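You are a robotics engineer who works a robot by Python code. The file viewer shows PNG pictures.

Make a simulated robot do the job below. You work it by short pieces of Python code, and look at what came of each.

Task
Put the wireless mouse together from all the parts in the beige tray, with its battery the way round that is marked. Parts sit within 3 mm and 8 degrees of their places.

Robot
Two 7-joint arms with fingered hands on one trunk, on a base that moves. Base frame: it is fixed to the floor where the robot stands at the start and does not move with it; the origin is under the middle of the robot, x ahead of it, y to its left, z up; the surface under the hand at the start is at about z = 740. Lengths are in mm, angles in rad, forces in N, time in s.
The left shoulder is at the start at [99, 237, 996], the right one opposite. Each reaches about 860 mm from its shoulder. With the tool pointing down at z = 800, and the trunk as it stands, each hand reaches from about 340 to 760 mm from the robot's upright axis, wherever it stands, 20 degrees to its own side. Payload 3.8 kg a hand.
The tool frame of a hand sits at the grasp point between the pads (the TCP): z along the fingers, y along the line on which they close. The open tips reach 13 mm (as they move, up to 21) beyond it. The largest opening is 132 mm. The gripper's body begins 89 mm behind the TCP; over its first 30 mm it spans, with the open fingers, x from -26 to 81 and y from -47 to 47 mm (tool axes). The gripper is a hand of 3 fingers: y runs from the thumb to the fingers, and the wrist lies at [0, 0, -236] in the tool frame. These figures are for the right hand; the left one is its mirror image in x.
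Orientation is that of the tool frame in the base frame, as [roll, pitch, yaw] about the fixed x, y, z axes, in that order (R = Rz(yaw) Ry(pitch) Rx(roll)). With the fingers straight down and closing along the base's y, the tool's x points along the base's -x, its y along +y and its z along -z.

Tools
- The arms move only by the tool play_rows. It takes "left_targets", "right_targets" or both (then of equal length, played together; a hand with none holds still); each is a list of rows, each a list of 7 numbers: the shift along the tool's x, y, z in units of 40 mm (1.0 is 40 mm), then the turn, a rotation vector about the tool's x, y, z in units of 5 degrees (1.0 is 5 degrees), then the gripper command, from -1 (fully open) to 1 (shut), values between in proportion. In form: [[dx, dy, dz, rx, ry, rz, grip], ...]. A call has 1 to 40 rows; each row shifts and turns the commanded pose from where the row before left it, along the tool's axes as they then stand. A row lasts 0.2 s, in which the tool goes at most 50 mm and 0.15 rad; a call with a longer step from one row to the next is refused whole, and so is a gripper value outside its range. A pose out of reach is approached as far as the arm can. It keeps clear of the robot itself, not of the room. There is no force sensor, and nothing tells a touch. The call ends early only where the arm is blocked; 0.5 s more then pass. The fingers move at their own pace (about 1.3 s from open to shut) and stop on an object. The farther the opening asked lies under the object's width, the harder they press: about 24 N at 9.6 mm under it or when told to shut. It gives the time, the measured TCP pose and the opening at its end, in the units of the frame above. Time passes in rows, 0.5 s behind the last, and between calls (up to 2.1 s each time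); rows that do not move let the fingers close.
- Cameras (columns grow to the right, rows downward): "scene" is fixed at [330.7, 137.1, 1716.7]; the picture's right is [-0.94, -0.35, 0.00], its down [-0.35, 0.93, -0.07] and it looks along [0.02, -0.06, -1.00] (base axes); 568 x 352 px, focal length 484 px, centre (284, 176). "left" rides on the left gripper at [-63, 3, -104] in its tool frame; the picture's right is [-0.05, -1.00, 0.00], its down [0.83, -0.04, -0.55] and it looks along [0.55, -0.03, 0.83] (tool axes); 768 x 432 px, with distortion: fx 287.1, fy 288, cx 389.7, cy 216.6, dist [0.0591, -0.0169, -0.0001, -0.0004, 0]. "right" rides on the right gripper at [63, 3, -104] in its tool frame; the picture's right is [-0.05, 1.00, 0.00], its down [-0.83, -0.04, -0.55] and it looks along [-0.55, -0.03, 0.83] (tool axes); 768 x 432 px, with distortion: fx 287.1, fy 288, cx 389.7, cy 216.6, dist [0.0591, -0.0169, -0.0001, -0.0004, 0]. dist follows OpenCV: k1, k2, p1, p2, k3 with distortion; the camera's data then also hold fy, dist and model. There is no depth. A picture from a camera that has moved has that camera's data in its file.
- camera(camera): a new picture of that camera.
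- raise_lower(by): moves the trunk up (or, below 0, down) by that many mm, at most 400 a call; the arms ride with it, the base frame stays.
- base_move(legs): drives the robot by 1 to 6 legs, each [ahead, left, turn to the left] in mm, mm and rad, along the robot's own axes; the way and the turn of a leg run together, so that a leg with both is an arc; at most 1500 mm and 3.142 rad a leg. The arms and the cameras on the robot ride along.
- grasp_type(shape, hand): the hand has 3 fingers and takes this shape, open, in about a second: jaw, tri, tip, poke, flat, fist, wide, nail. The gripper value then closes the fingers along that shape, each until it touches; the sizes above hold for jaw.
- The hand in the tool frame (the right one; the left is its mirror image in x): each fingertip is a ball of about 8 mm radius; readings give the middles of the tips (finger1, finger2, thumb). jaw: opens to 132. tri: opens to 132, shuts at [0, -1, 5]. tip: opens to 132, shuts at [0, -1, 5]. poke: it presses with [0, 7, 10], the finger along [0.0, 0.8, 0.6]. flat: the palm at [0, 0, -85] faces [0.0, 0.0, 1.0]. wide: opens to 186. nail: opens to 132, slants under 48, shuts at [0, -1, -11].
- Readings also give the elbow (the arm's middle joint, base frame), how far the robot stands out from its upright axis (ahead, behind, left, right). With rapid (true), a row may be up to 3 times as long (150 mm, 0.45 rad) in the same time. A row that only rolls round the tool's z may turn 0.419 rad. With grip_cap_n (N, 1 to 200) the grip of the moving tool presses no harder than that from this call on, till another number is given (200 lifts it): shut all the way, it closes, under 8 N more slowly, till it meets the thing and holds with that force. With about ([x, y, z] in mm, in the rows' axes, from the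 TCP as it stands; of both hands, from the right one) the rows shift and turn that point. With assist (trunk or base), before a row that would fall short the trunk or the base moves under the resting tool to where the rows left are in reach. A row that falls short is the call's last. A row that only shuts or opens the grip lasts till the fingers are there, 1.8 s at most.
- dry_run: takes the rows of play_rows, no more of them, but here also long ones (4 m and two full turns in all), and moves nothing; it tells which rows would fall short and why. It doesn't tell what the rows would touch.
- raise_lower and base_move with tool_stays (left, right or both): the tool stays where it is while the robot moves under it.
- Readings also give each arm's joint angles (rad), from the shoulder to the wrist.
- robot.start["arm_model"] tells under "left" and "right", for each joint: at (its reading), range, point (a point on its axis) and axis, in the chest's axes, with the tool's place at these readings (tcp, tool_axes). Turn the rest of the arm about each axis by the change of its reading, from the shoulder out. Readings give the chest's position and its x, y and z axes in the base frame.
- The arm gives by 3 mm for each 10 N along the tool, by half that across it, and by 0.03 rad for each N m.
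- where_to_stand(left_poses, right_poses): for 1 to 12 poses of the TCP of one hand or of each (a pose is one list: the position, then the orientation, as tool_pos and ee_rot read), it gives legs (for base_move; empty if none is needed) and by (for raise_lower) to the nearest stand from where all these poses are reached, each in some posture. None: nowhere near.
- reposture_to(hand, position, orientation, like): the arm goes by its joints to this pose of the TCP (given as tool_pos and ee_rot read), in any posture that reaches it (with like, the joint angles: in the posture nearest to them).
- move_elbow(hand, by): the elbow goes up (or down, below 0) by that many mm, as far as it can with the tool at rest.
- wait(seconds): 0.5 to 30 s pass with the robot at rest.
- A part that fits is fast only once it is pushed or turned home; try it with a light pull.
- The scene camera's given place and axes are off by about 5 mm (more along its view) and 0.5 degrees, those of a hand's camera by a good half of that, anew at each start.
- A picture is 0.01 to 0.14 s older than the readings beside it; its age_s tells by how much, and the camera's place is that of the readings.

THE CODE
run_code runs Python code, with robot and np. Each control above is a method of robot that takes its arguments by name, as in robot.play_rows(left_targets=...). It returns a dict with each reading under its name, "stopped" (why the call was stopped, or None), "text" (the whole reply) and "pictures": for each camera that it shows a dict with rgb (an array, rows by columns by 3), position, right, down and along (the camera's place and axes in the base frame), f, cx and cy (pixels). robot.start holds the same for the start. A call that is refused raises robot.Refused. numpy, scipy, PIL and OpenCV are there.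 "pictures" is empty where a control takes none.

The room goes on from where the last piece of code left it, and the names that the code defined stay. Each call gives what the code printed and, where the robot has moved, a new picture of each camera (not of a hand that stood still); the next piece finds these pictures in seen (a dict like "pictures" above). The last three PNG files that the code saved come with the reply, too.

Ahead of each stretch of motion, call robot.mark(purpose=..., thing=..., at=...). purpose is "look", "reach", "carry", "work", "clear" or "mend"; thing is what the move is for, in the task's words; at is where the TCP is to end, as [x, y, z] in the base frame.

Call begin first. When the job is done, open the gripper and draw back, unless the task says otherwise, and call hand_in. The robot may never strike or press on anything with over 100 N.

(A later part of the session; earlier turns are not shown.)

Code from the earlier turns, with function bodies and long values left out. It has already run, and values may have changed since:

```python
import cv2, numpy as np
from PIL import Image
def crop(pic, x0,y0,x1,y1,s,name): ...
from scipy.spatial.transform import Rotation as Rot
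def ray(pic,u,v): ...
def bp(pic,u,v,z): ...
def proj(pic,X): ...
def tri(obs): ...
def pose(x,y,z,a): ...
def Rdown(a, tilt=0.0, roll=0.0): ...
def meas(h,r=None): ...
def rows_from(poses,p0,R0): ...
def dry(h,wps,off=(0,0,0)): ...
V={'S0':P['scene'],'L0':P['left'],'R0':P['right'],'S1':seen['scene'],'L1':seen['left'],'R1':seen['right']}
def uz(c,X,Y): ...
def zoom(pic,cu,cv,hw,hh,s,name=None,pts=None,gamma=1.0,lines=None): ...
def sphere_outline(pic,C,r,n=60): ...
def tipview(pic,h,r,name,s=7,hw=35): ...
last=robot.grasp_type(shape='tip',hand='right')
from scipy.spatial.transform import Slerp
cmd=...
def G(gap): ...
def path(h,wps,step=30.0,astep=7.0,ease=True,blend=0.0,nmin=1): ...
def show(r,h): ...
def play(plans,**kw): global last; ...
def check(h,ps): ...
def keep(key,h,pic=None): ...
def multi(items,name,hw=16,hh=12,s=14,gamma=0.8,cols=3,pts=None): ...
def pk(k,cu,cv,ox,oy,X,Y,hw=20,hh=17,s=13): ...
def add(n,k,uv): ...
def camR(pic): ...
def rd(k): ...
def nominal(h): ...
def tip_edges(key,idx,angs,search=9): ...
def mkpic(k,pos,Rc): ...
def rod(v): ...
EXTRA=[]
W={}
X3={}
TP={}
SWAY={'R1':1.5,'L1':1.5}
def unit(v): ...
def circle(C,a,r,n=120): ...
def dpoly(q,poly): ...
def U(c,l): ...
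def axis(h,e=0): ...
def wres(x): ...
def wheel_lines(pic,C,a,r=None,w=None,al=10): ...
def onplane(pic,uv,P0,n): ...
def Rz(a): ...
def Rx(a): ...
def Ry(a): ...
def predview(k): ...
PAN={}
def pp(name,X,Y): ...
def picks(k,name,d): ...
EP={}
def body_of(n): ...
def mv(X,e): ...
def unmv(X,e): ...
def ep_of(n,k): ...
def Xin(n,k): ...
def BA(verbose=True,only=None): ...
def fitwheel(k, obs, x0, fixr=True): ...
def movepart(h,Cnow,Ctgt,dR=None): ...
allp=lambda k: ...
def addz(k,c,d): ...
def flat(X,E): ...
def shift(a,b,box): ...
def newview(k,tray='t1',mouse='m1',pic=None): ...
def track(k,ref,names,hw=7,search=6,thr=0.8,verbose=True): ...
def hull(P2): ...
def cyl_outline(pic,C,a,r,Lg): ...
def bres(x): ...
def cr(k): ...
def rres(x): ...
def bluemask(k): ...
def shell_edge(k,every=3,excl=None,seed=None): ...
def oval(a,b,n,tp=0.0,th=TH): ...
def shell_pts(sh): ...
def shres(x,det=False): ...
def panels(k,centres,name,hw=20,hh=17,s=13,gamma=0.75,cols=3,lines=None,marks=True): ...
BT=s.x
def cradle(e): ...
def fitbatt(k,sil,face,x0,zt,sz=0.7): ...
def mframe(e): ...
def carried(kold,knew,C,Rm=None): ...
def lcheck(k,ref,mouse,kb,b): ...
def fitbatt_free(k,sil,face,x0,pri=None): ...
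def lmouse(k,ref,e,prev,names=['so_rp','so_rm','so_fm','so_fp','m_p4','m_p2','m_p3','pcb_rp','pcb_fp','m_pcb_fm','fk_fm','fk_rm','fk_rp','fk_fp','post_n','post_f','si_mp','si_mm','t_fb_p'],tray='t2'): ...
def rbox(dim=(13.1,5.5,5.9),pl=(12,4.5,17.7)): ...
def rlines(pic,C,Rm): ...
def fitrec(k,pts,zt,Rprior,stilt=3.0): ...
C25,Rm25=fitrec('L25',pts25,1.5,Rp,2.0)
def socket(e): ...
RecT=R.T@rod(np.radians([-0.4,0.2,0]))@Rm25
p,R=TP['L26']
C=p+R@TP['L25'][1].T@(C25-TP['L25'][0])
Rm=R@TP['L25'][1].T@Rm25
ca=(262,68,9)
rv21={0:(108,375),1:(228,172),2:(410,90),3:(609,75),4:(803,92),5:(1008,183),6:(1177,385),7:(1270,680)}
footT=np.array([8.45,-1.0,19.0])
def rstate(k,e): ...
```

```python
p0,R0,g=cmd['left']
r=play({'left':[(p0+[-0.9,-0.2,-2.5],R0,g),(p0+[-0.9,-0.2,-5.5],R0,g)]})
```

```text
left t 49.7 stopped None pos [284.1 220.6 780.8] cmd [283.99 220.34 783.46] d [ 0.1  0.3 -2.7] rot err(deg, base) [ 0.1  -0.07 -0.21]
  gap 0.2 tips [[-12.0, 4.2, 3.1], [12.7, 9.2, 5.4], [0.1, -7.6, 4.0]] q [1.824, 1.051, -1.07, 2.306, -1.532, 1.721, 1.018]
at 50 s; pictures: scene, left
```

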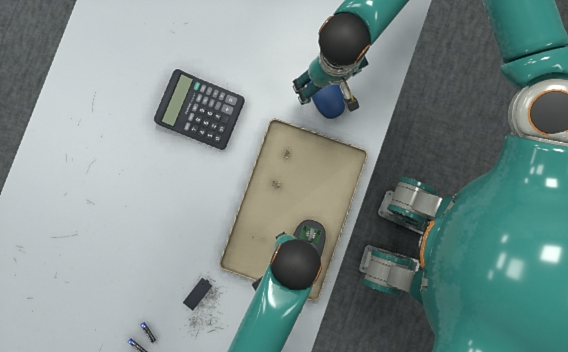

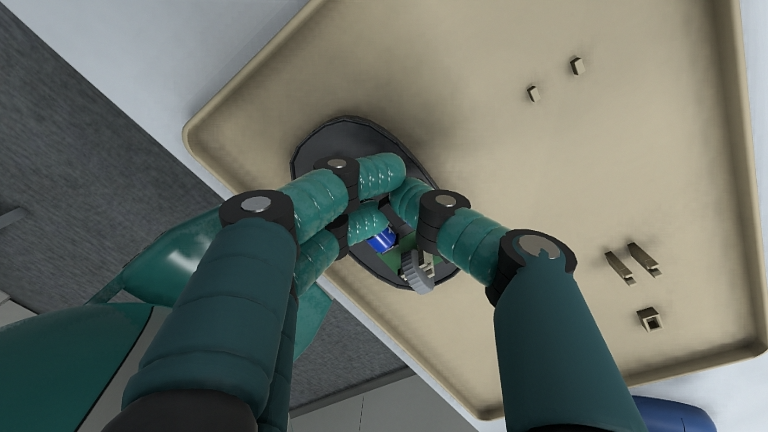

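```python
RN=['m_v1','m_v2','m_v4','m_v5','m_v6','m_v7','fk_rp','fk_fp','fk_rm','post_n','post_f','t_fb_p','si_mp','si_pp','si_mm','si_pm']
newview('L27','t2','m7');SWAY['L27']=1.3
track('L27','L26',RN,hw=6,search=6,thr=0.9)
BA(verbose=False);off=rstate('L27','m7');print('in hand',shift(V['L26'],V['L27'],(376,196,394,214)))
```

```text
L27 {'m_v1': ([2.0, 0.8], 0.97), 'm_v2': ([2.0, 1.0], 0.96), 'm_v4': ([1.5, 1.5], 0.94), 'm_v5': ([1.2, 1.4], 0.92), 'm_v6': ([1.3, 2.0], 0.9), 'fk_rp': ([0.7, 1.0], 0.97), 'fk_fp': ([0.5, 0.7], 0.96), 'fk_rm': ([0.1, 0.7], 0.97), 'post_n': ([1.0, 2.1], 0.99), 'post_f': ([1.0, 2.6], 0.99), 't_fb_p': ([-0.1, 0.7], 0.99), 'si_mp': ([-0.5, 0.4], 0.98), 'si_pp': ([-0.3, 0.6], 0.98), 'si_mm': ([-0.9, 0.5], 0.99), 'si_pm': ([-0.8, 0.0], 1.0)}
foot [279.375 214.978 761.924] socket [279.608 214.863 760.705] offset (mouse axes) [-0.225  0.129  1.219] heading err -0.2226882500258398 up [-0.    -0.001  1.   ] arm err [ 0.071  1.175 -2.335]
in hand (0.995, array([-0.074,  0.003], dtype=float32))
at 50 s; pictures: none, as the robot has not moved
```

```python
p0,R0,g=cmd['left']
robot.mark(purpose='work',thing='USB receiver',at=(p0+[0,0,-6]).round(1).tolist())
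r=play({'left':[(p0+[0.1,0.1,-2],R0,g),(p0+[0.1,0.2,-4.2],R0,g),(p0+[0.1,0.2,-6.3],R0,g)]})
```

```text
left t 50.8 stopped None pos [285.  222.  777.7] cmd [284.09 220.54 777.16] d [0.9 1.5 0.5] rot err(deg, base) [ 0.1  -0.07 -0.21]
  gap 0.3 tips [[-12.0, 4.2, 3.1], [12.4, 9.0, 3.9], [0.1, -7.6, 4.0]] q [1.815, 1.049, -1.077, 2.306, -1.545, 1.716, 1.018]
at 51 s; pictures: scene, left
```

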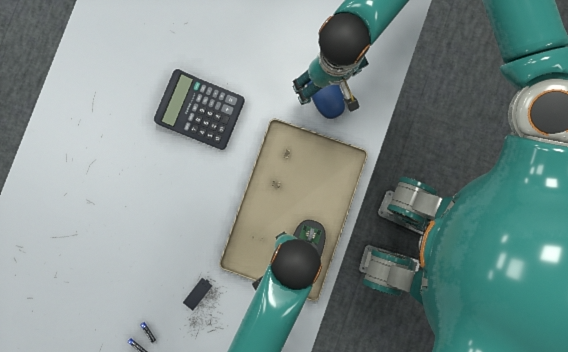

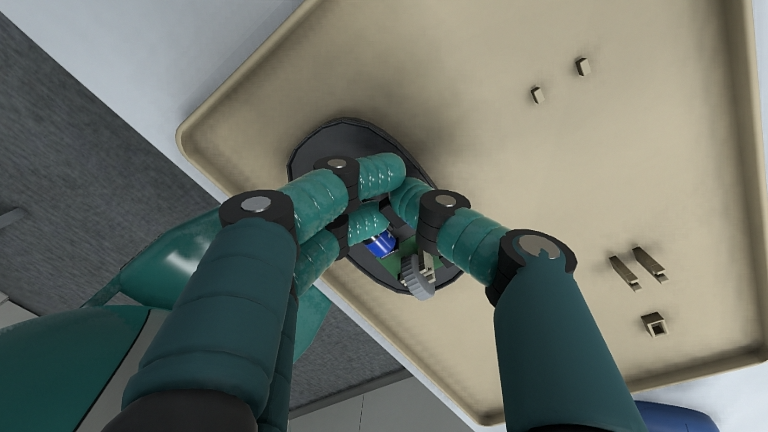

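```python
EP['m8']=EP['m7'].copy();newview('L28','t2','m8');SWAY['L28']=1.3
track('L28','L27',RN,hw=6,search=6,thr=0.88)
BA(verbose=False);print(EP['m7'],EP['m8']);off=rstate('L28','m8');print('in hand',shift(V['L27'],V['L28'],(376,196,394,214)))
Image.fromarray(np.hstack([zoom(W[k],390,212,25,28,16,gamma=0.5) for k in ['L27','L28']])).save('a.png')
```

```text
L28 {'m_v1': ([0.2, -2.0], 0.99), 'm_v2': ([0.2, -2.1], 0.98), 'm_v4': ([0.2, -2.3], 0.91), 'm_v6': ([1.0, -1.8], 0.93), 'fk_rp': ([1.1, -0.5], 0.96), 'fk_fp': ([1.0, -0.7], 0.96), 'fk_rm': ([0.2, -0.5], 0.98), 'post_n': ([3.0, -2.2], 0.99), 'post_f': ([3.9, -2.6], 0.99), 't_fb_p': ([2.1, -0.5], 0.99), 'si_mp': ([1.9, -0.1], 0.98), 'si_pp': ([2.3, 0.0], 0.99), 'si_mm': ([1.8, 0.2], 0.99), 'si_pm': ([1.8, -0.3], 0.99)}
[-8.508 -1.629 38.928] [-8.622 -1.457 36.748]
foot [279.349 215.029 757.885] socket [279.592 215.007 760.73 ] offset (mouse axes) [-0.241  0.036 -2.845] heading err -0.10841131705784335 up [-0. -0.  1.] arm err [-0.054  1.026 -0.074]
in hand (0.941, array([0.358, 0.983], dtype=float32))
at 51 s; pictures: a.png
```

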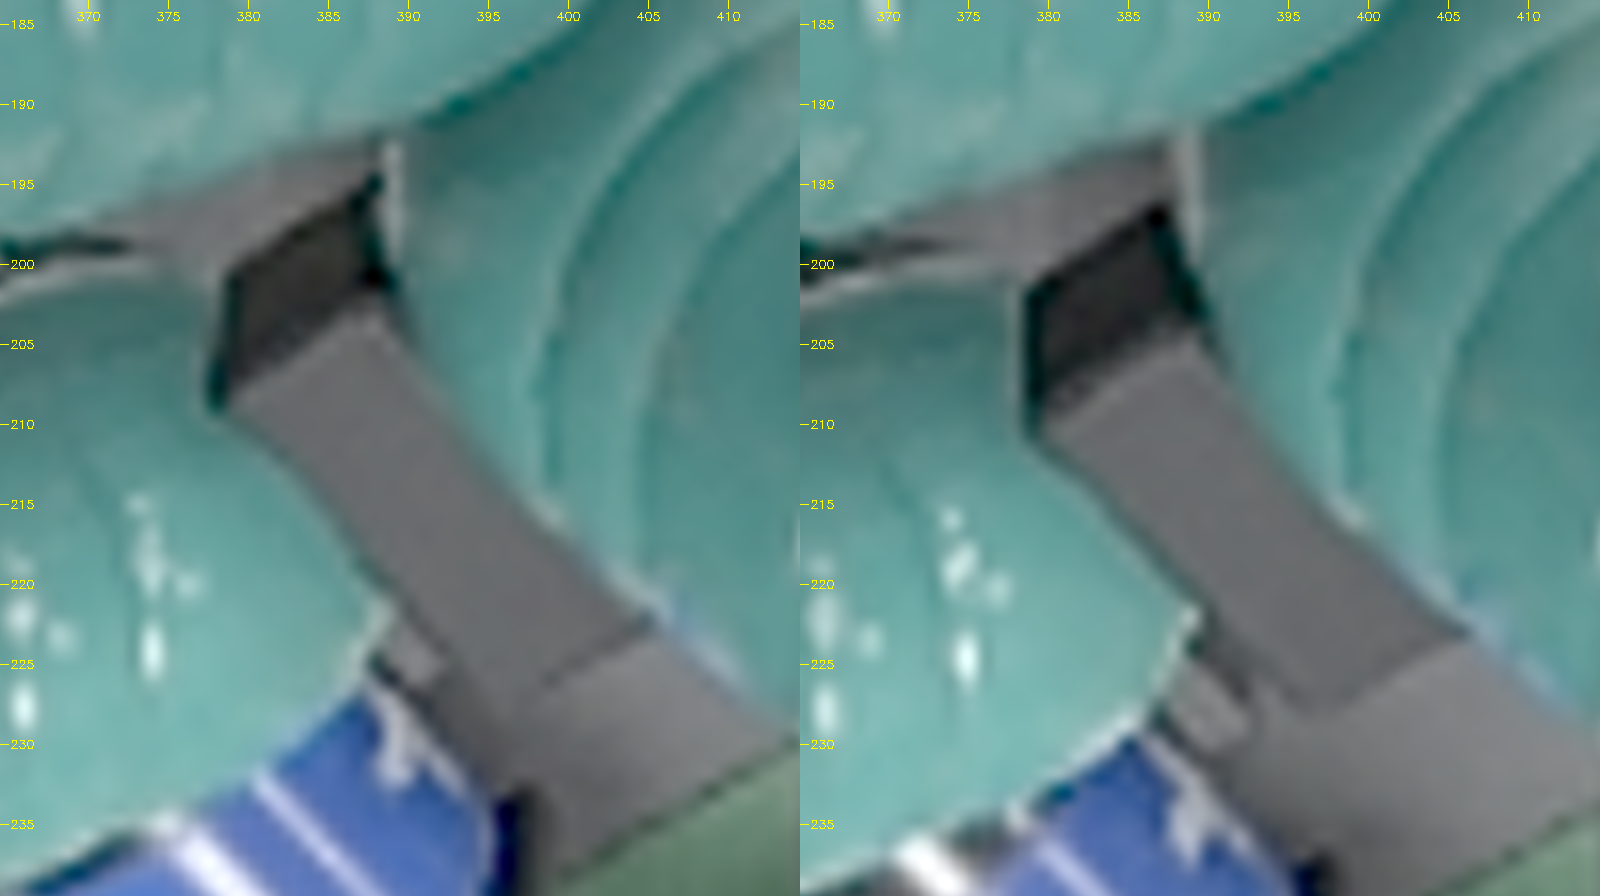

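```python
p0,R0,g=cmd['left']
r=play({'left':[(p0+[0,1.0,-0.5],R0,g),(p0+[0,1.0,-2.0],R0,g)]})
```

```text
left t 51.4 stopped None pos [283.6 220.5 775.9] cmd [284.09 221.54 775.16] d [-0.5 -1.   0.7] rot err(deg, base) [-0.03 -0.05 -0.15]
  gap 0.2 tips [[-12.0, 4.2, 3.1], [12.2, 7.3, 3.9], [0.1, -7.6, 4.0]] q [1.813, 1.049, -1.077, 2.306, -1.546, 1.714, 1.014]
at 51 s; pictures: scene
```

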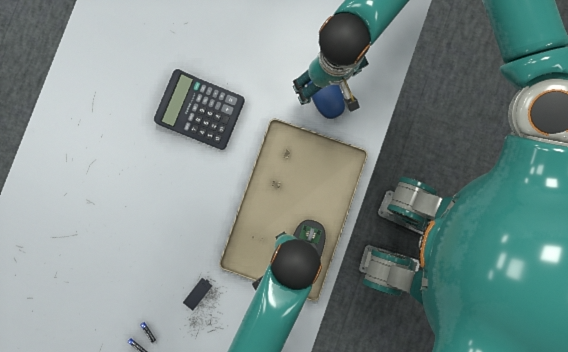

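```python
EP['m9']=EP['m8'].copy();newview('L29','t2','m9');SWAY['L29']=1.3
track('L29','L28',RN,hw=6,search=6,thr=0.88,verbose=False)
BA(verbose=False);print(EP['m7'],EP['m8'],EP['m9']);off=rstate('L29','m9');print('in hand',shift(V['L28'],V['L29'],(376,196,394,214)))
Image.fromarray(np.hstack([zoom(W[k],390,212,17,24,15,gamma=0.5) for k in ['L27','L28','L29']])).save('a.png')
```

```text
[-8.477 -1.617 38.433] [-8.585 -1.447 36.197] [-8.566 -1.431 36.271]
foot [279.368 214.967 757.026] socket [279.607 214.996 760.738] offset (mouse axes) [-0.24  -0.015 -3.712] heading err -0.09878396182523375 up [-0.  0.  1.] arm err [-0.036 -0.017  1.06 ]
in hand (0.925, array([0.481, 1.194], dtype=float32))
at 51 s; pictures: a.png
```

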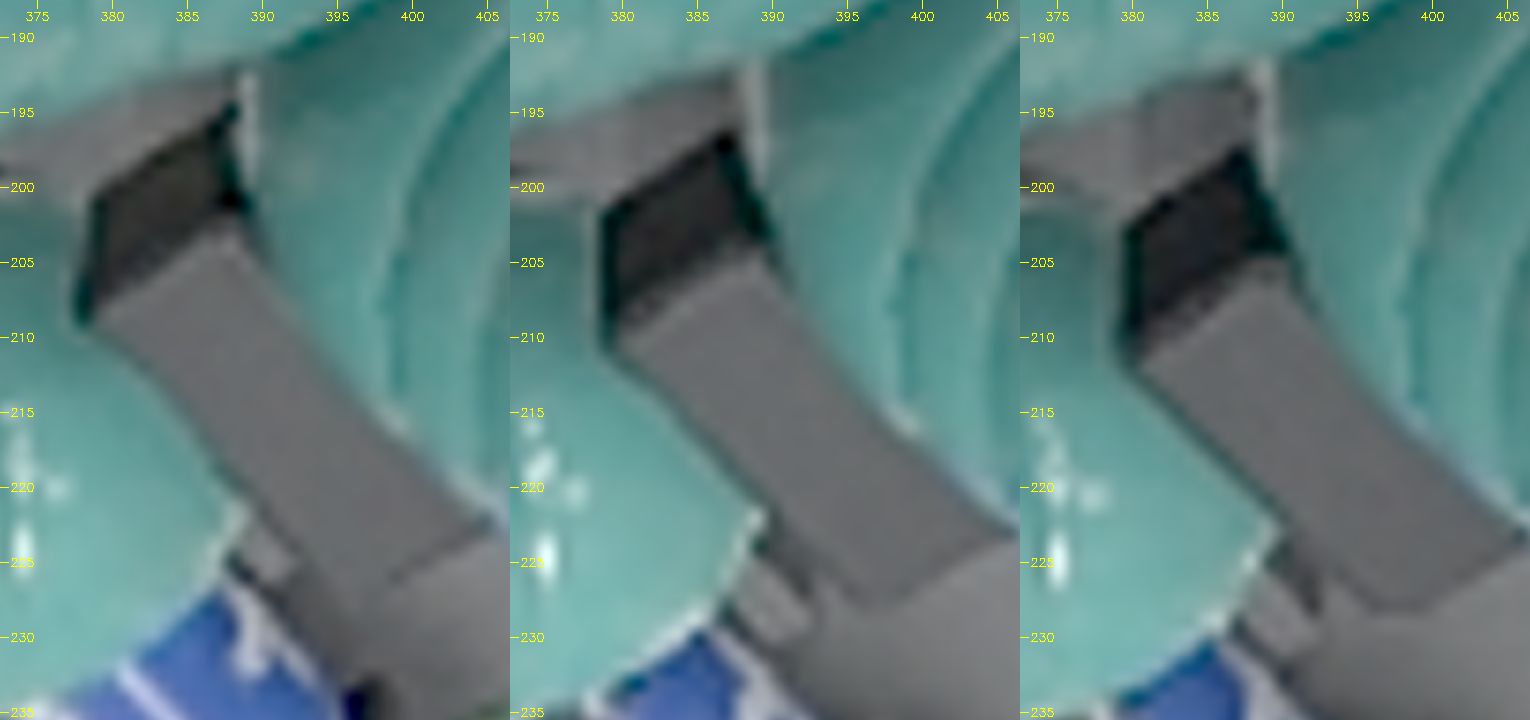

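```python
cc_=(373,188,15)
PK={'L27':dict(pp=(78,322),pm=(232,215),bpp=(88,197),bpm=(233,100),mm=(497,517),mp=(350,605)),
'L28':dict(pp=(93,345),pm=(247,242),bpp=(90,212),bpm=(228,126),mm=(510,530),mp=(358,614)),
'L29':dict(pp=(106,366),pm=(263,262),bpp=(102,226),bpm=(236,140),mm=(515,538),mp=(375,618))}
ims=[]
for k,e_,zt in [('L27','m7',1.3),('L28','m8',0.6),('L29','m9',0.2)]:
    p,R=TP[k]
    C,Rm=fitrec(k,{n:np.array(uz(cc_,*q)) for n,q in PK[k].items()},zt,R@RecT,10.0)
    Mi=Rz(-(mframe(e_)-270));so=socket(e_)
    print('   top',Mi.apply(C-so).round(2),'foot',Mi.apply(C+Rm@[0,0,-17.7]-so).round(2),'rear edge',Mi.apply(C+Rm@[6,0,-17.7]-so).round(2),'front edge',Mi.apply(C+Rm@[-6,0,-17.7]-so).round(2))
    sp=np.array([Xin(n,k) for n in ['so_rp','so_fp','so_fm','so_rm','so_rp']])
    ims.append(zoom(W[k],390,202,20,30,13,gamma=0.45,lines=rlines(W[k],C,Rm)+[(proj(W[k],sp),(255,255,0))]))
Image.fromarray(np.hstack(ims)).save('a.png')
ims=[zoom(W[k],*proj(W[k],mv(unmv(socket('m7'),EP['m7']),EP[e_]))[0],15,20,17,gamma=0.7) for k,e_ in [('L20','m6'),('L21','m7'),('R11','m2')]]
Image.fromarray(np.hstack(ims)).save('b.png')
print([tuple(np.round(proj(W[k],mv(unmv(socket('m7'),EP['m7']),EP[e_]))[0]-[15,20]).astype(int)) for k,e_ in [('L20','m6'),('L21','m7'),('R11','m2')]])
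```

```text
L27 top in tool [ 7.99 -0.12  1.08] tilt [ 4.2 -0.8 -0.3] sd [0.2 0.1 0.4 1.2 1.4 0.7] res [ 0.2 -1.6 -0.2  0.6 -0.   0.7  0.2  1.4  0.1 -0.5 -0.3 -0.8 -0.6  0.4
 -0.1 -0. ]
   top [-0.26  0.25 19.17] foot [0.09 1.54 1.52] rear edge [0.13 7.52 1.96] front edge [ 0.04 -4.45  1.09]
L28 top in tool [ 8.23 -0.47  0.46] tilt [ 7.7  0.8 -0.8] sd [0.3 0.1 0.4 1.1 1.4 0.7] res [-0.4 -0.8 -0.3  0.4 -0.3  1.6  1.7 -0.1 -0.5 -0.9 -0.1 -0.2 -0.3  0.8
  0.1 -0.1]
   top [-0.18 -0.31 15.66] foot [-0.25  2.09 -1.87] rear edge [-0.15  8.04 -1.06] front edge [-0.34 -3.85 -2.69]
L29 top in tool [ 8.52 -0.87  0.2 ] tilt [10.3  0.4 -0.7] sd [0.3 0.1 0.4 1.1 1.4 0.7] res [-0.3 -0.9 -0.7  0.6 -0.9  1.4  1.9 -0.2  0.9 -1.1 -1.   0.2 -0.   1.
  0.  -0.1]
   top [-0.03 -0.79 15.07] foot [ 0.04  2.36 -2.34] rear edge [ 0.13  8.27 -1.27] front edge [-0.04 -3.54 -3.41]
[(np.int64(391), np.int64(160)), (np.int64(357), np.int64(168)), (np.int64(428), np.int64(122))]
at 51 s; pictures: a.png, b.png
```

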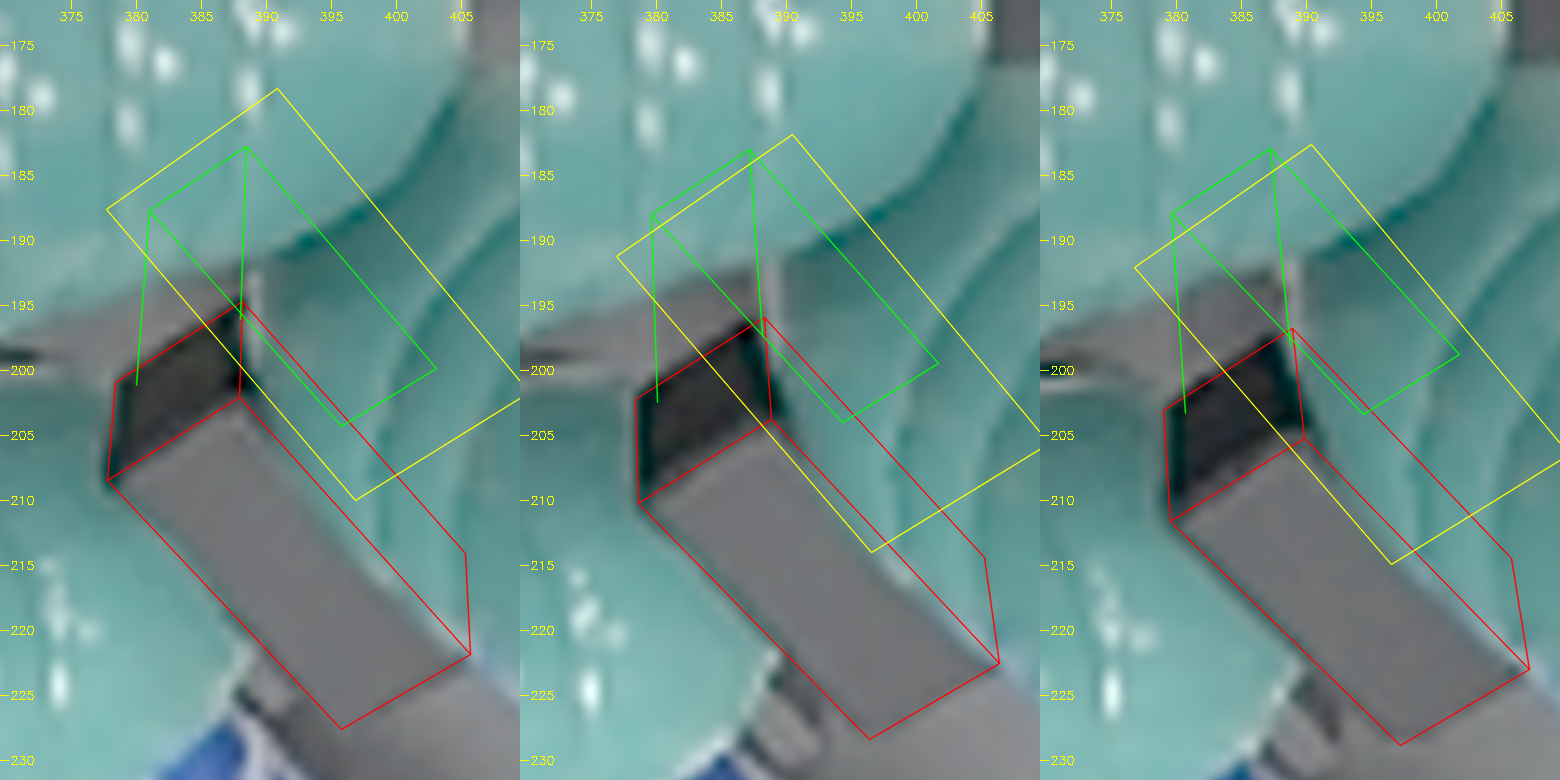

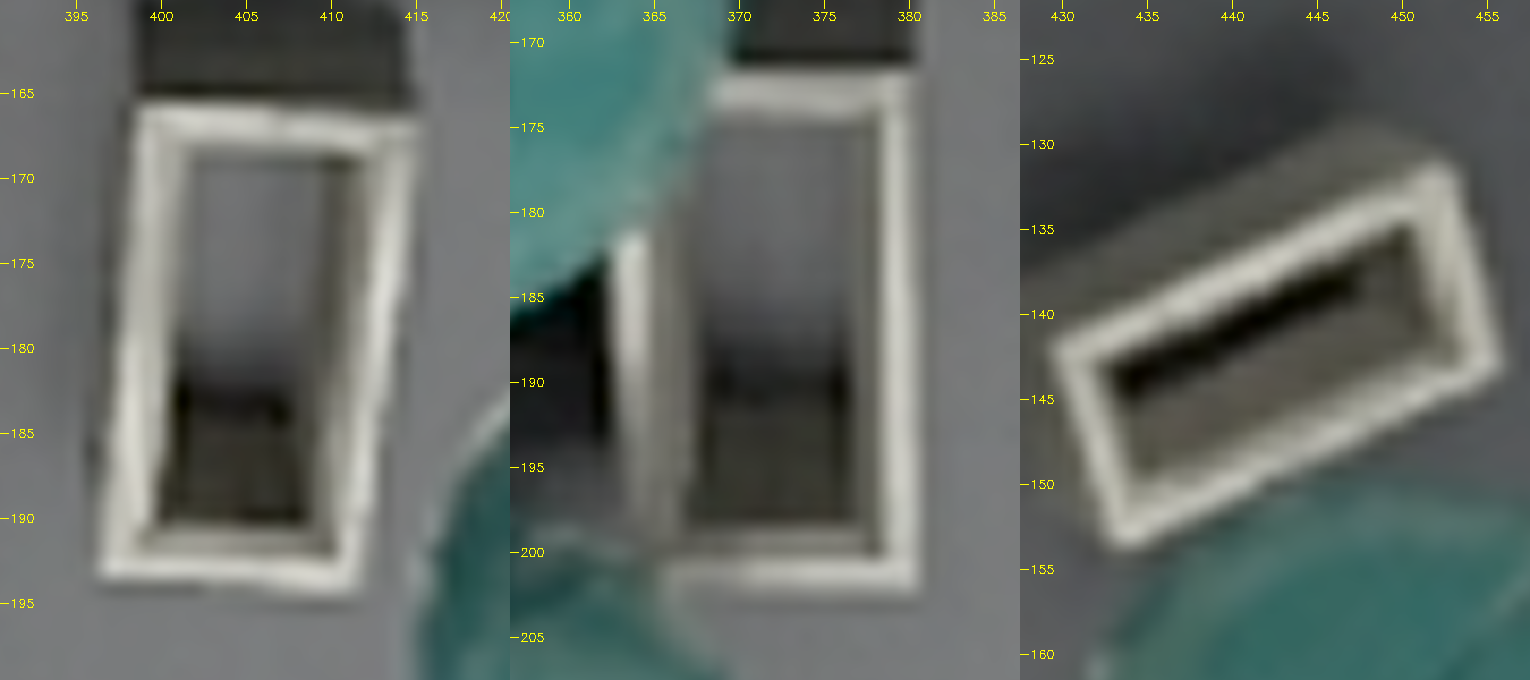

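```python
robot.mark(purpose='mend',thing='USB receiver',at=[284,220,777])
p0,R0,g=cmd['left']
p,R=TP['L29'];piv=p+R@[6.2,0,4]
ax=Rz(mframe('m9')-270).apply([1,0,0])
dR=Rot.from_rotvec(np.radians(-7)*ax)
q,Q=movepart('left',piv,piv+[0,-0.9,3.0],dR)
half=Rot.from_rotvec(np.radians(-3)*ax)
r=play({'left':[(p0+[0,-0.3,2.4],R0,g),(p0+(q-p0)*[0.5,0.5,1],half*R0,g),(q,Q,g),(q,Q,g)]})
```

```text
left t 52.4 stopped None pos [283.9 222.3 777.2] cmd [284.07 220.97 777.58] d [-0.2  1.3 -0.4] rot err(deg, base) [-0.16  0.04 -0.15]
  gap 0.1 tips [[-12.0, 4.2, 3.1], [12.8, 9.2, 4.4], [0.1, -7.6, 4.0]] q [1.74, 1.145, -1.007, 2.351, -1.55, 1.6, 0.948]
at 52 s; pictures: scene, left
```

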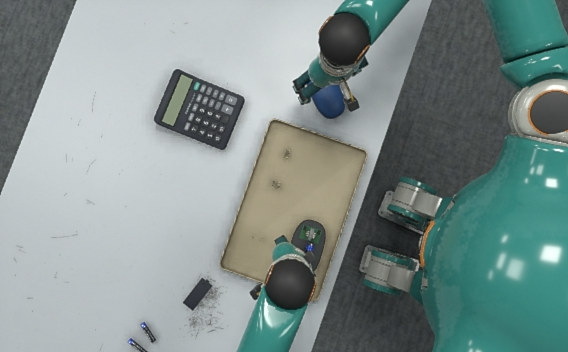

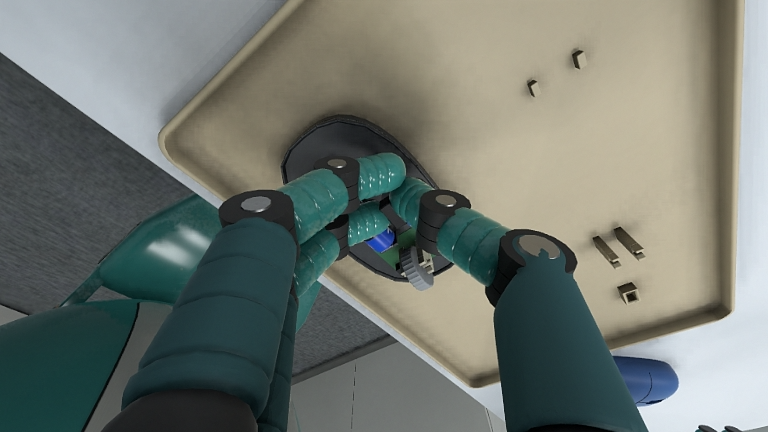

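```python
EP['m10']=EP['m9'].copy();newview('L30','t2','m10');SWAY['L30']=1.3
track('L30','L29',RN,hw=6,search=6,thr=0.85,verbose=True)
BA(verbose=False);print(EP['m9'],EP['m10']);off=rstate('L30','m10');print('in hand',shift(V['L29'],V['L30'],(376,196,394,214)))
Image.fromarray(np.hstack([zoom(W[k],392,210,19,22,20,gamma=0.45) for k in ['L29','L30']])).save('a.png')
```

```text
L30 {'m_v1': ([0.4, 0.6], 0.97), 'm_v2': ([-0.3, 1.2], 0.92), 'm_v6': ([0.8, 0.9], 0.87), 'fk_rp': ([-0.1, 0.1], 0.94), 'post_n': ([0.1, 0.1], 0.99), 'post_f': ([0.3, 0.4], 0.99), 't_fb_p': ([-0.1, 0.1], 0.99), 'si_mp': ([-0.2, -0.1], 0.96), 'si_pp': ([0.1, 0.1], 0.98), 'si_mm': ([-0.3, 0.0], 0.99), 'si_pm': ([-0.2, -0.3], 0.99)}
[-8.514 -1.399 35.757] [-8.718 -1.618 35.195]
foot [279.302 213.554 758.936] socket [279.426 214.773 760.755] offset (mouse axes) [-0.194 -1.21  -1.819] heading err -0.02498463915907223 up [-0.006  0.125  0.992] arm err [-0.192  1.48  -0.392]
in hand (0.894, array([-0.445, -1.725], dtype=float32))
at 52 s; pictures: a.png
```

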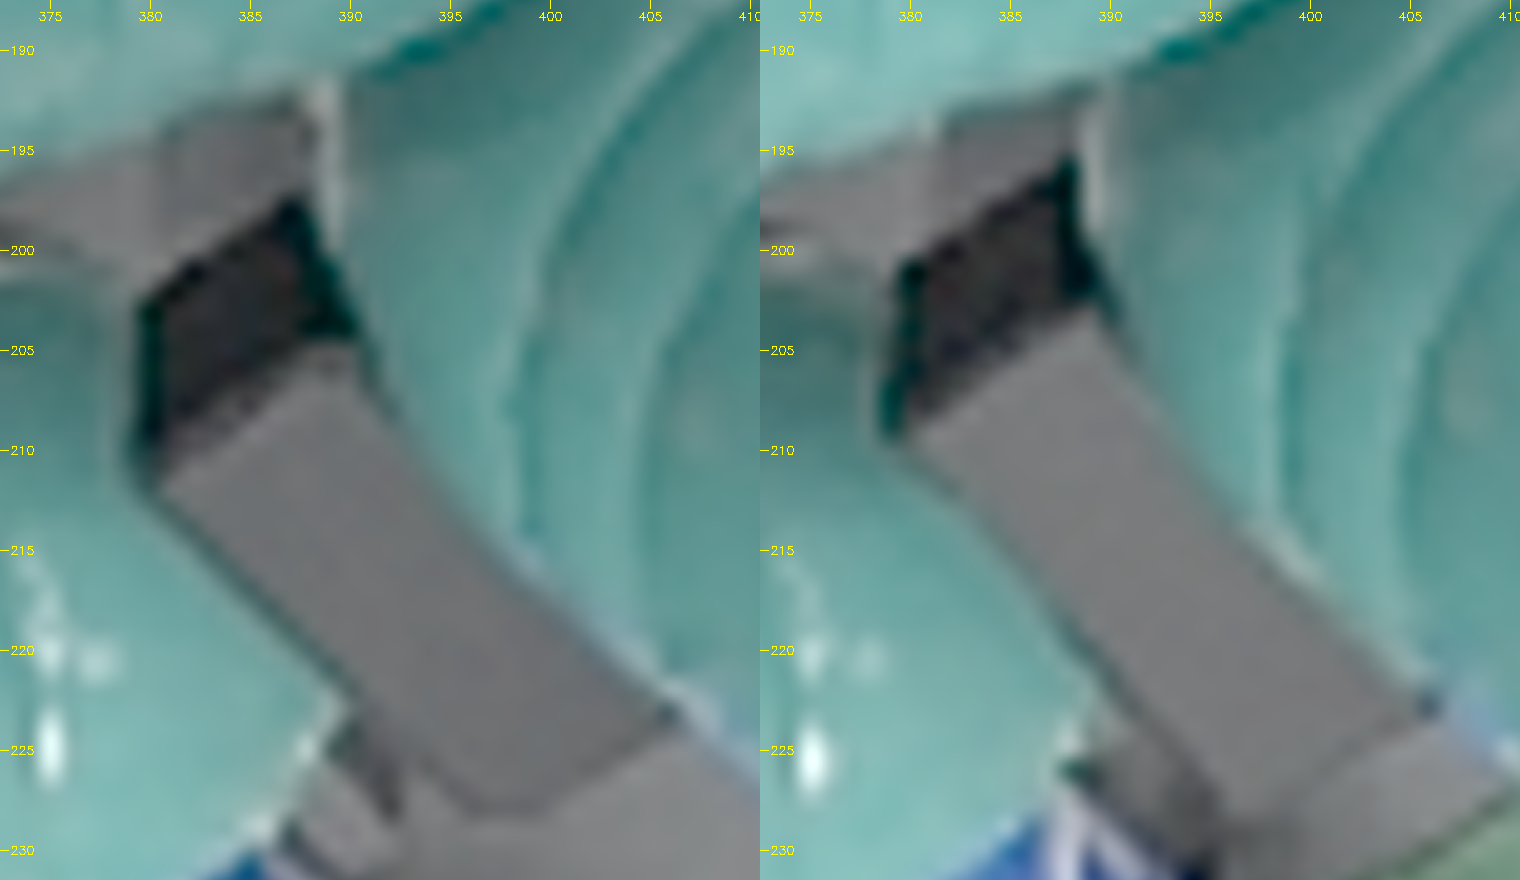

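```python
c30=(373,188,20)
PK30=dict(pp=(885-760,440),pm=(1092-760,293),bpp=(900-760,265),bpm=(1075-760,148),mm=(1440-760,703),mp=(1240-760,822))
p,R=TP['L30']
C30,Rm30=fitrec('L30',{n:np.array(uz(c30,*q)) for n,q in PK30.items()},1.0,Rz(mframe('m10')-180).as_matrix(),10.0)
Mi=Rz(-(mframe('m10')-270));so=socket('m10');C,Rm=C30,Rm30
print('   top',Mi.apply(C-so).round(2),'foot',Mi.apply(C+Rm@[0,0,-17.7]-so).round(2),'rear edge',Mi.apply(C+Rm@[6,0,-17.7]-so).round(2),'front edge',Mi.apply(C+Rm@[-6,0,-17.7]-so).round(2))
print([ (p+R@t).round(1) for t in last['left_fingertips']],cradle('m10'))
sp=np.array([Xin(n,'L30') for n in ['so_rp','so_fp','so_fm','so_rm','so_rp']])
zoom(W['L30'],390,202,20,30,16,'a.png',gamma=0.45,lines=rlines(W['L30'],C,Rm)+[(proj(W['L30'],sp),(255,255,0))])
```

```text
L30 top in tool [ 8.04 -0.5   0.77] tilt [-3.1 -0.3 -0.9] sd [0.2 0.1 0.4 1.2 1.4 0.8] res [-0.2 -1.8 -0.5  1.  -1.1  1.9  2.1  0.7 -0.1 -0.8 -0.2 -1.2 -0.6 -0.3
 -0.  -0.1]
   top [ 0.05  0.93 16.29] foot [ 0.09 -0.03 -1.38] rear edge [ 0.18  5.96 -1.7 ] front edge [ 0.   -6.02 -1.05]
[array([287.7, 234.3, 773. ]), array([268.8, 217.4, 773.4]), array([289.8, 217.5, 773.5])] [257.848 216.666 758.897]
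a.png crop (370, 172, 16)
at 52 s; pictures: a.png
```

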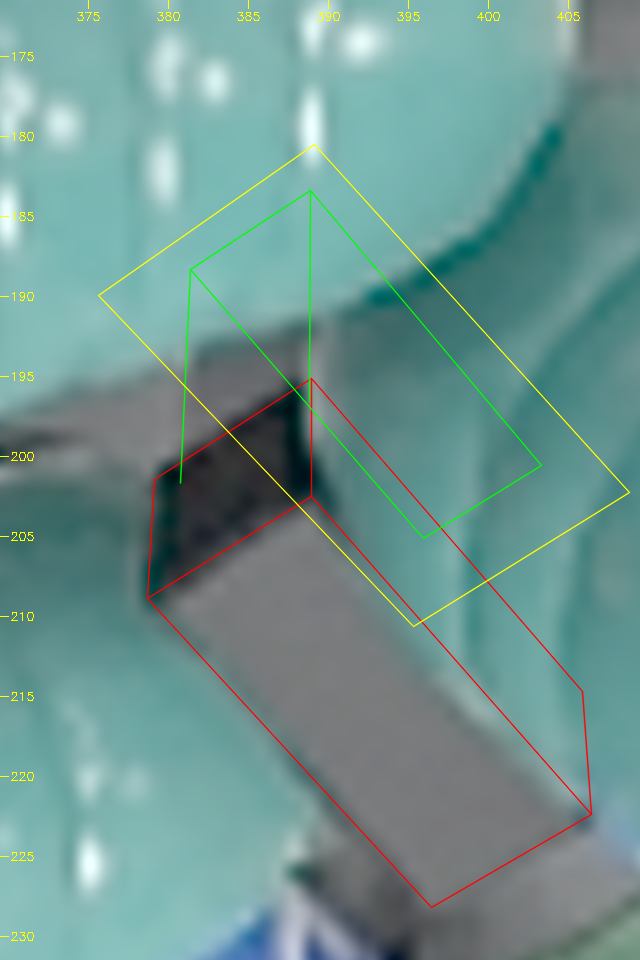

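```python
p0,R0,g=cmd['left']
robot.mark(purpose='work',thing='USB receiver',at=(p0+[0,1,-3.5]).round(1).tolist())
r=play({'left':[(p0+[0.1,0.2,-1.8],R0,g),(p0+[0.2,0.2,-3.6],R0,g)]})
```

```text
left t 53.0 stopped None pos [285.3 221.1 773.8] cmd [284.27 221.17 773.98] d [ 1.  -0.1 -0.2] rot err(deg, base) [-0.16  0.04 -0.15]
  gap 0.1 tips [[-12.0, 4.2, 3.1], [11.6, 8.6, 4.0], [0.1, -7.6, 4.0]] q [1.749, 1.148, -1.037, 2.347, -1.56, 1.581, 0.946]
at 53 s; pictures: scene, left
```

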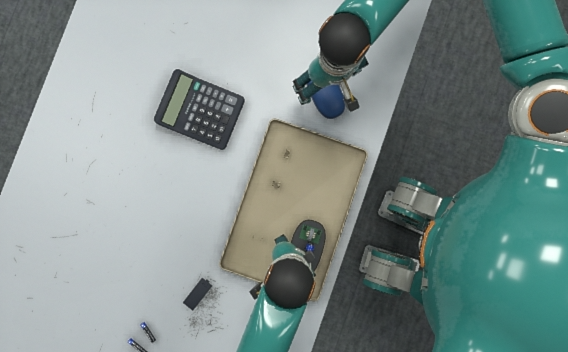

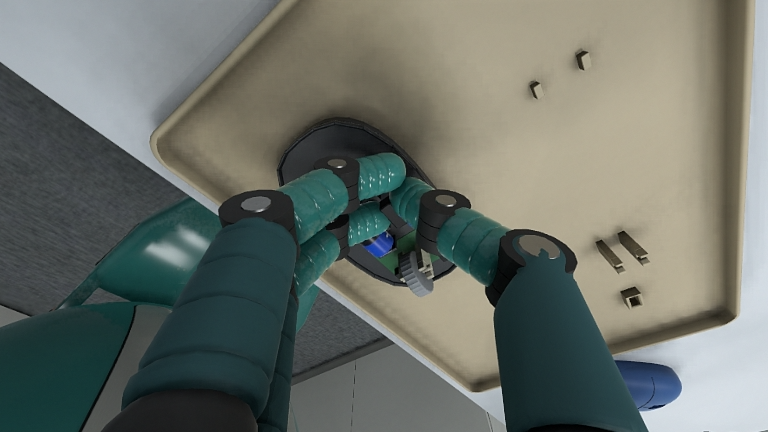

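```python
EP['m11']=EP['m10'].copy();newview('L31','t2','m11');SWAY['L31']=1.3
track('L31','L30',RN,hw=6,search=6,thr=0.85,verbose=True)
BA(verbose=False);print(EP['m10'],EP['m11']);off=rstate('L31','m11');print('in hand',shift(V['L30'],V['L31'],(376,196,394,214)))
Image.fromarray(np.hstack([zoom(W[k],392,210,19,22,20,gamma=0.45) for k in ['L30','L31']])).save('a.png')
```

```text
L31 {'m_v1': ([2.5, 0.4], 0.99), 'm_v2': ([1.9, 0.9], 0.97), 'm_v6': ([3.4, 0.6], 0.9), 'fk_rp': ([2.3, 0.5], 0.97), 'post_n': ([3.7, 0.3], 0.99), 'post_f': ([4.3, 0.1], 0.99), 't_fb_p': ([2.7, 0.6], 0.99), 'si_mp': ([2.2, 0.5], 0.96), 'si_pp': ([2.4, 0.8], 0.98), 'si_mm': ([2.2, 1.0], 0.99), 'si_pm': ([2.3, 0.6], 0.99)}
[-8.64  -1.593 34.639] [-8.712 -1.649 33.925]
foot [279.739 212.826 754.98 ] socket [279.42  214.694 760.777] offset (mouse axes) [ 0.212 -1.884 -5.798] heading err 0.04545449604007956 up [-0.006  0.125  0.992] arm err [ 0.046  0.538 -0.742]
in hand (0.914, array([-0.027,  0.414], dtype=float32))
at 53 s; pictures: a.png
```

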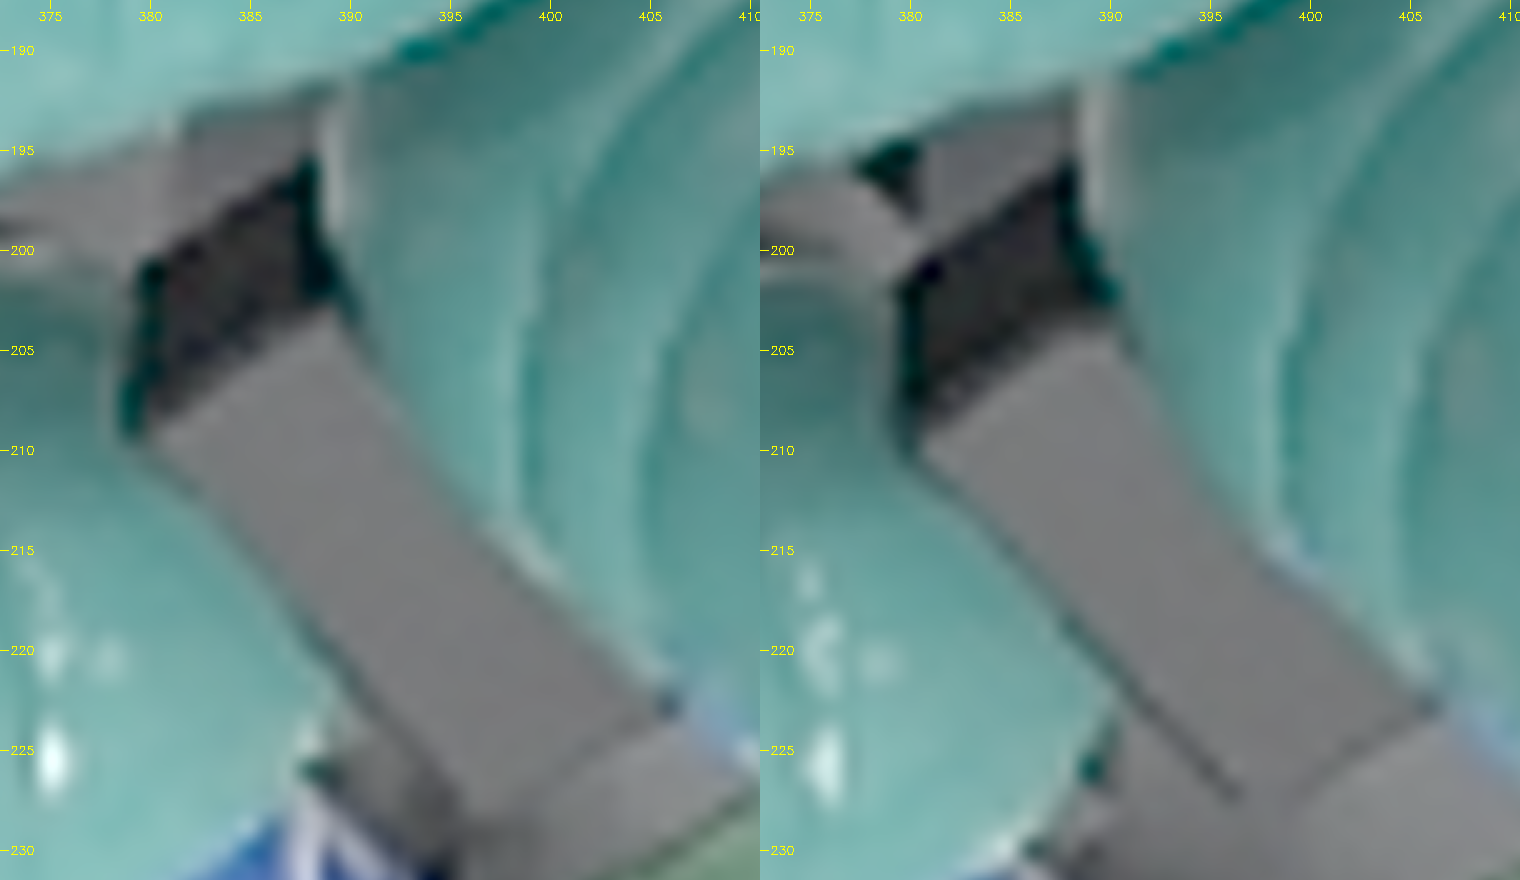

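```python
p0,R0,g=cmd['left']
robot.mark(purpose='work',thing='USB receiver',at=[268.5,214,776])
so=socket('m11');hm=mframe('m11')
RT=Rz(hm-270)*Ry(8)*Rdown(270)
thumbT=np.array([0,-11.3,3.7])
hov=np.r_[so[:2],790.0]-RT.apply(thumbT)+Rz(hm-270).apply([-0.6,0,0])-np.array([0.2,0.8,0])
print(hov,[ (hov+RT.apply(t)).round(1) for t in ([12,11,5],[-12,11,5],thumbT)])
mid=Slerp([0,1],Rot.concatenate([R0,RT]))
p1=p0+[0.6,0,0.5]
ps=[(p0,R0,G(5)),(p1,R0,G(5)),(p1+[0,0,6],R0,G(5)),(p1+[0,0,14],R0,G(5))]
p2=p1+[0,0,14]
for t,dz in [(0.15,4),(0.35,4),(0.55,3),(0.75,2),(0.92,1),(1.0,0)]: ps.append((p2+(hov-p2)*t+[0,0,dz],mid(t),G(5)))
print(check('left',ps))
r=play({'left':ps})
```

```text
[267.963 213.255 795.237] [array([257.1, 200.6, 791.8]), array([255.7, 224.6, 791.8]), array([278.6, 213.9, 790. ])]
every row is in reach
left fingertips at the last pose, as now bent (base frame): [[264.0, 225.0, 792.0], [261.0, 201.0, 792.0], [276.0, 214.0, 790.0]]
left t 55.9 stopped None pos [268.3 214.1 795.3] cmd [267.96 213.25 795.24] d [0.3 0.8 0.1] rot err(deg, base) [-0.35  0.04 -0.17]
  gap 5.8 tips [[-11.7, 9.9, 5.4], [12.4, 9.8, 4.8], [0.1, -11.4, 3.7]] q [1.84, 1.075, -1.047, 2.271, -1.386, 1.672, 1.679]
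at 56 s; pictures: scene, left
```

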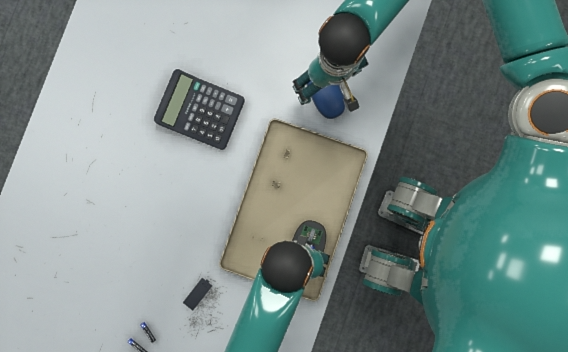

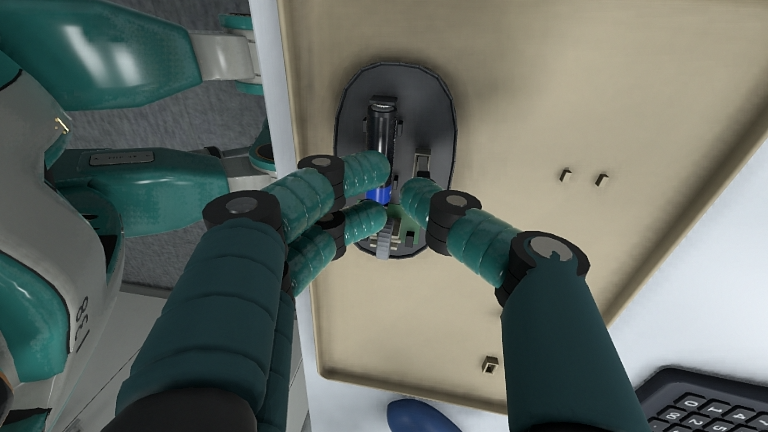

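```python
EP['m12']=EP['m11'].copy();newview('L32','t2','m12');SWAY['L32']=1.3
track('L32','L21',[f'm_v{i}' for i in range(8)]+['m_wb_m','m_wb_p','m_wt_m','m_wt_p'],hw=6,search=7,thr=0.85)
track('L32','L20',['m_p4','m_p3','fk_rp','fk_fp','fk_fm','fk_rm','pcb_fp','post_n','post_f','si_mp','si_mm','si_pp'],hw=6,search=7,thr=0.85)
BA(verbose=False);print(EP['m11'],EP['m12'])
so=socket('m12');hm=mframe('m12');Rm=Rz(hm-180).as_matrix();Ctop=np.r_[so[:2],X3['plus'][2]+17.7]
p,R=TP['L32'];print(so,hm,X3['plus'][2],[ (p+R@t).round(1) for t in last['left_fingertips']],p-cmd['left'][0])
zoom(W['L32'],422,168,22,26,18,'a.png',gamma=0.5,pts=allp('L32'),lines=rlines(W['L32'],Ctop,Rm))
cc=cradle('m12');a=axis(hm);seatC=np.r_[(cc-0.45*a)[:2],X3['plus'][2]+7.0]
zoom(W['L32'],397,160,65,102,6,'b.png',gamma=0.5,pts=allp('L32'),lines=[cyl_outline(W['L32'],seatC,a,BT[4],BT[5]),proj(W['L32'],circle(seatC-a*BT[5]/2,a,BT[4]))])
zoom(W['L32'],422,168,22,26,18,'c.png',gamma=0.5)
```

```text
L32 {'m_v0': ([-2.3, -1.4], 0.89), 'm_v1': ([-2.4, -1.8], 0.95), 'm_v2': ([-2.3, -1.8], 0.87), 'm_v3': ([-2.4, -1.7], 0.91), 'm_v4': ([-2.4, -1.5], 0.87), 'm_v5': ([-2.1, -1.0], 0.9), 'm_v6': ([-2.1, -1.4], 0.89), 'm_wb_m': ([-1.3, -2.2], 0.94), 'm_wt_p': ([-3.7, -1.5], 0.86)}
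L32 {'fk_rp': ([-2.7, -1.2], 0.88), 'fk_fm': ([-3.7, -1.2], 0.87), 'pcb_fp': ([-3.8, -0.1], 0.96), 'post_n': ([-0.9, 0.5], 0.99), 'post_f': ([-1.1, 0.3], 0.99), 'si_mp': ([-0.4, 0.5], 0.96), 'si_mm': ([-0.3, -0.1], 0.98)}
[-8.664 -1.645 32.38 ] [-9.92  -0.81  22.108]
[278.286 215.327 760.818] 272.551186409843 753.2925516861565 [array([257.5, 225.5, 791.2]), array([259. , 201.4, 791.9]), array([279.4, 214.8, 790. ])] [ 0.694  1.137 -0.018]
a.png crop (400, 142, 18)
b.png crop (332, 58, 6)
c.png crop (400, 142, 18)
at 56 s; pictures: a.png, b.png, c.png
```

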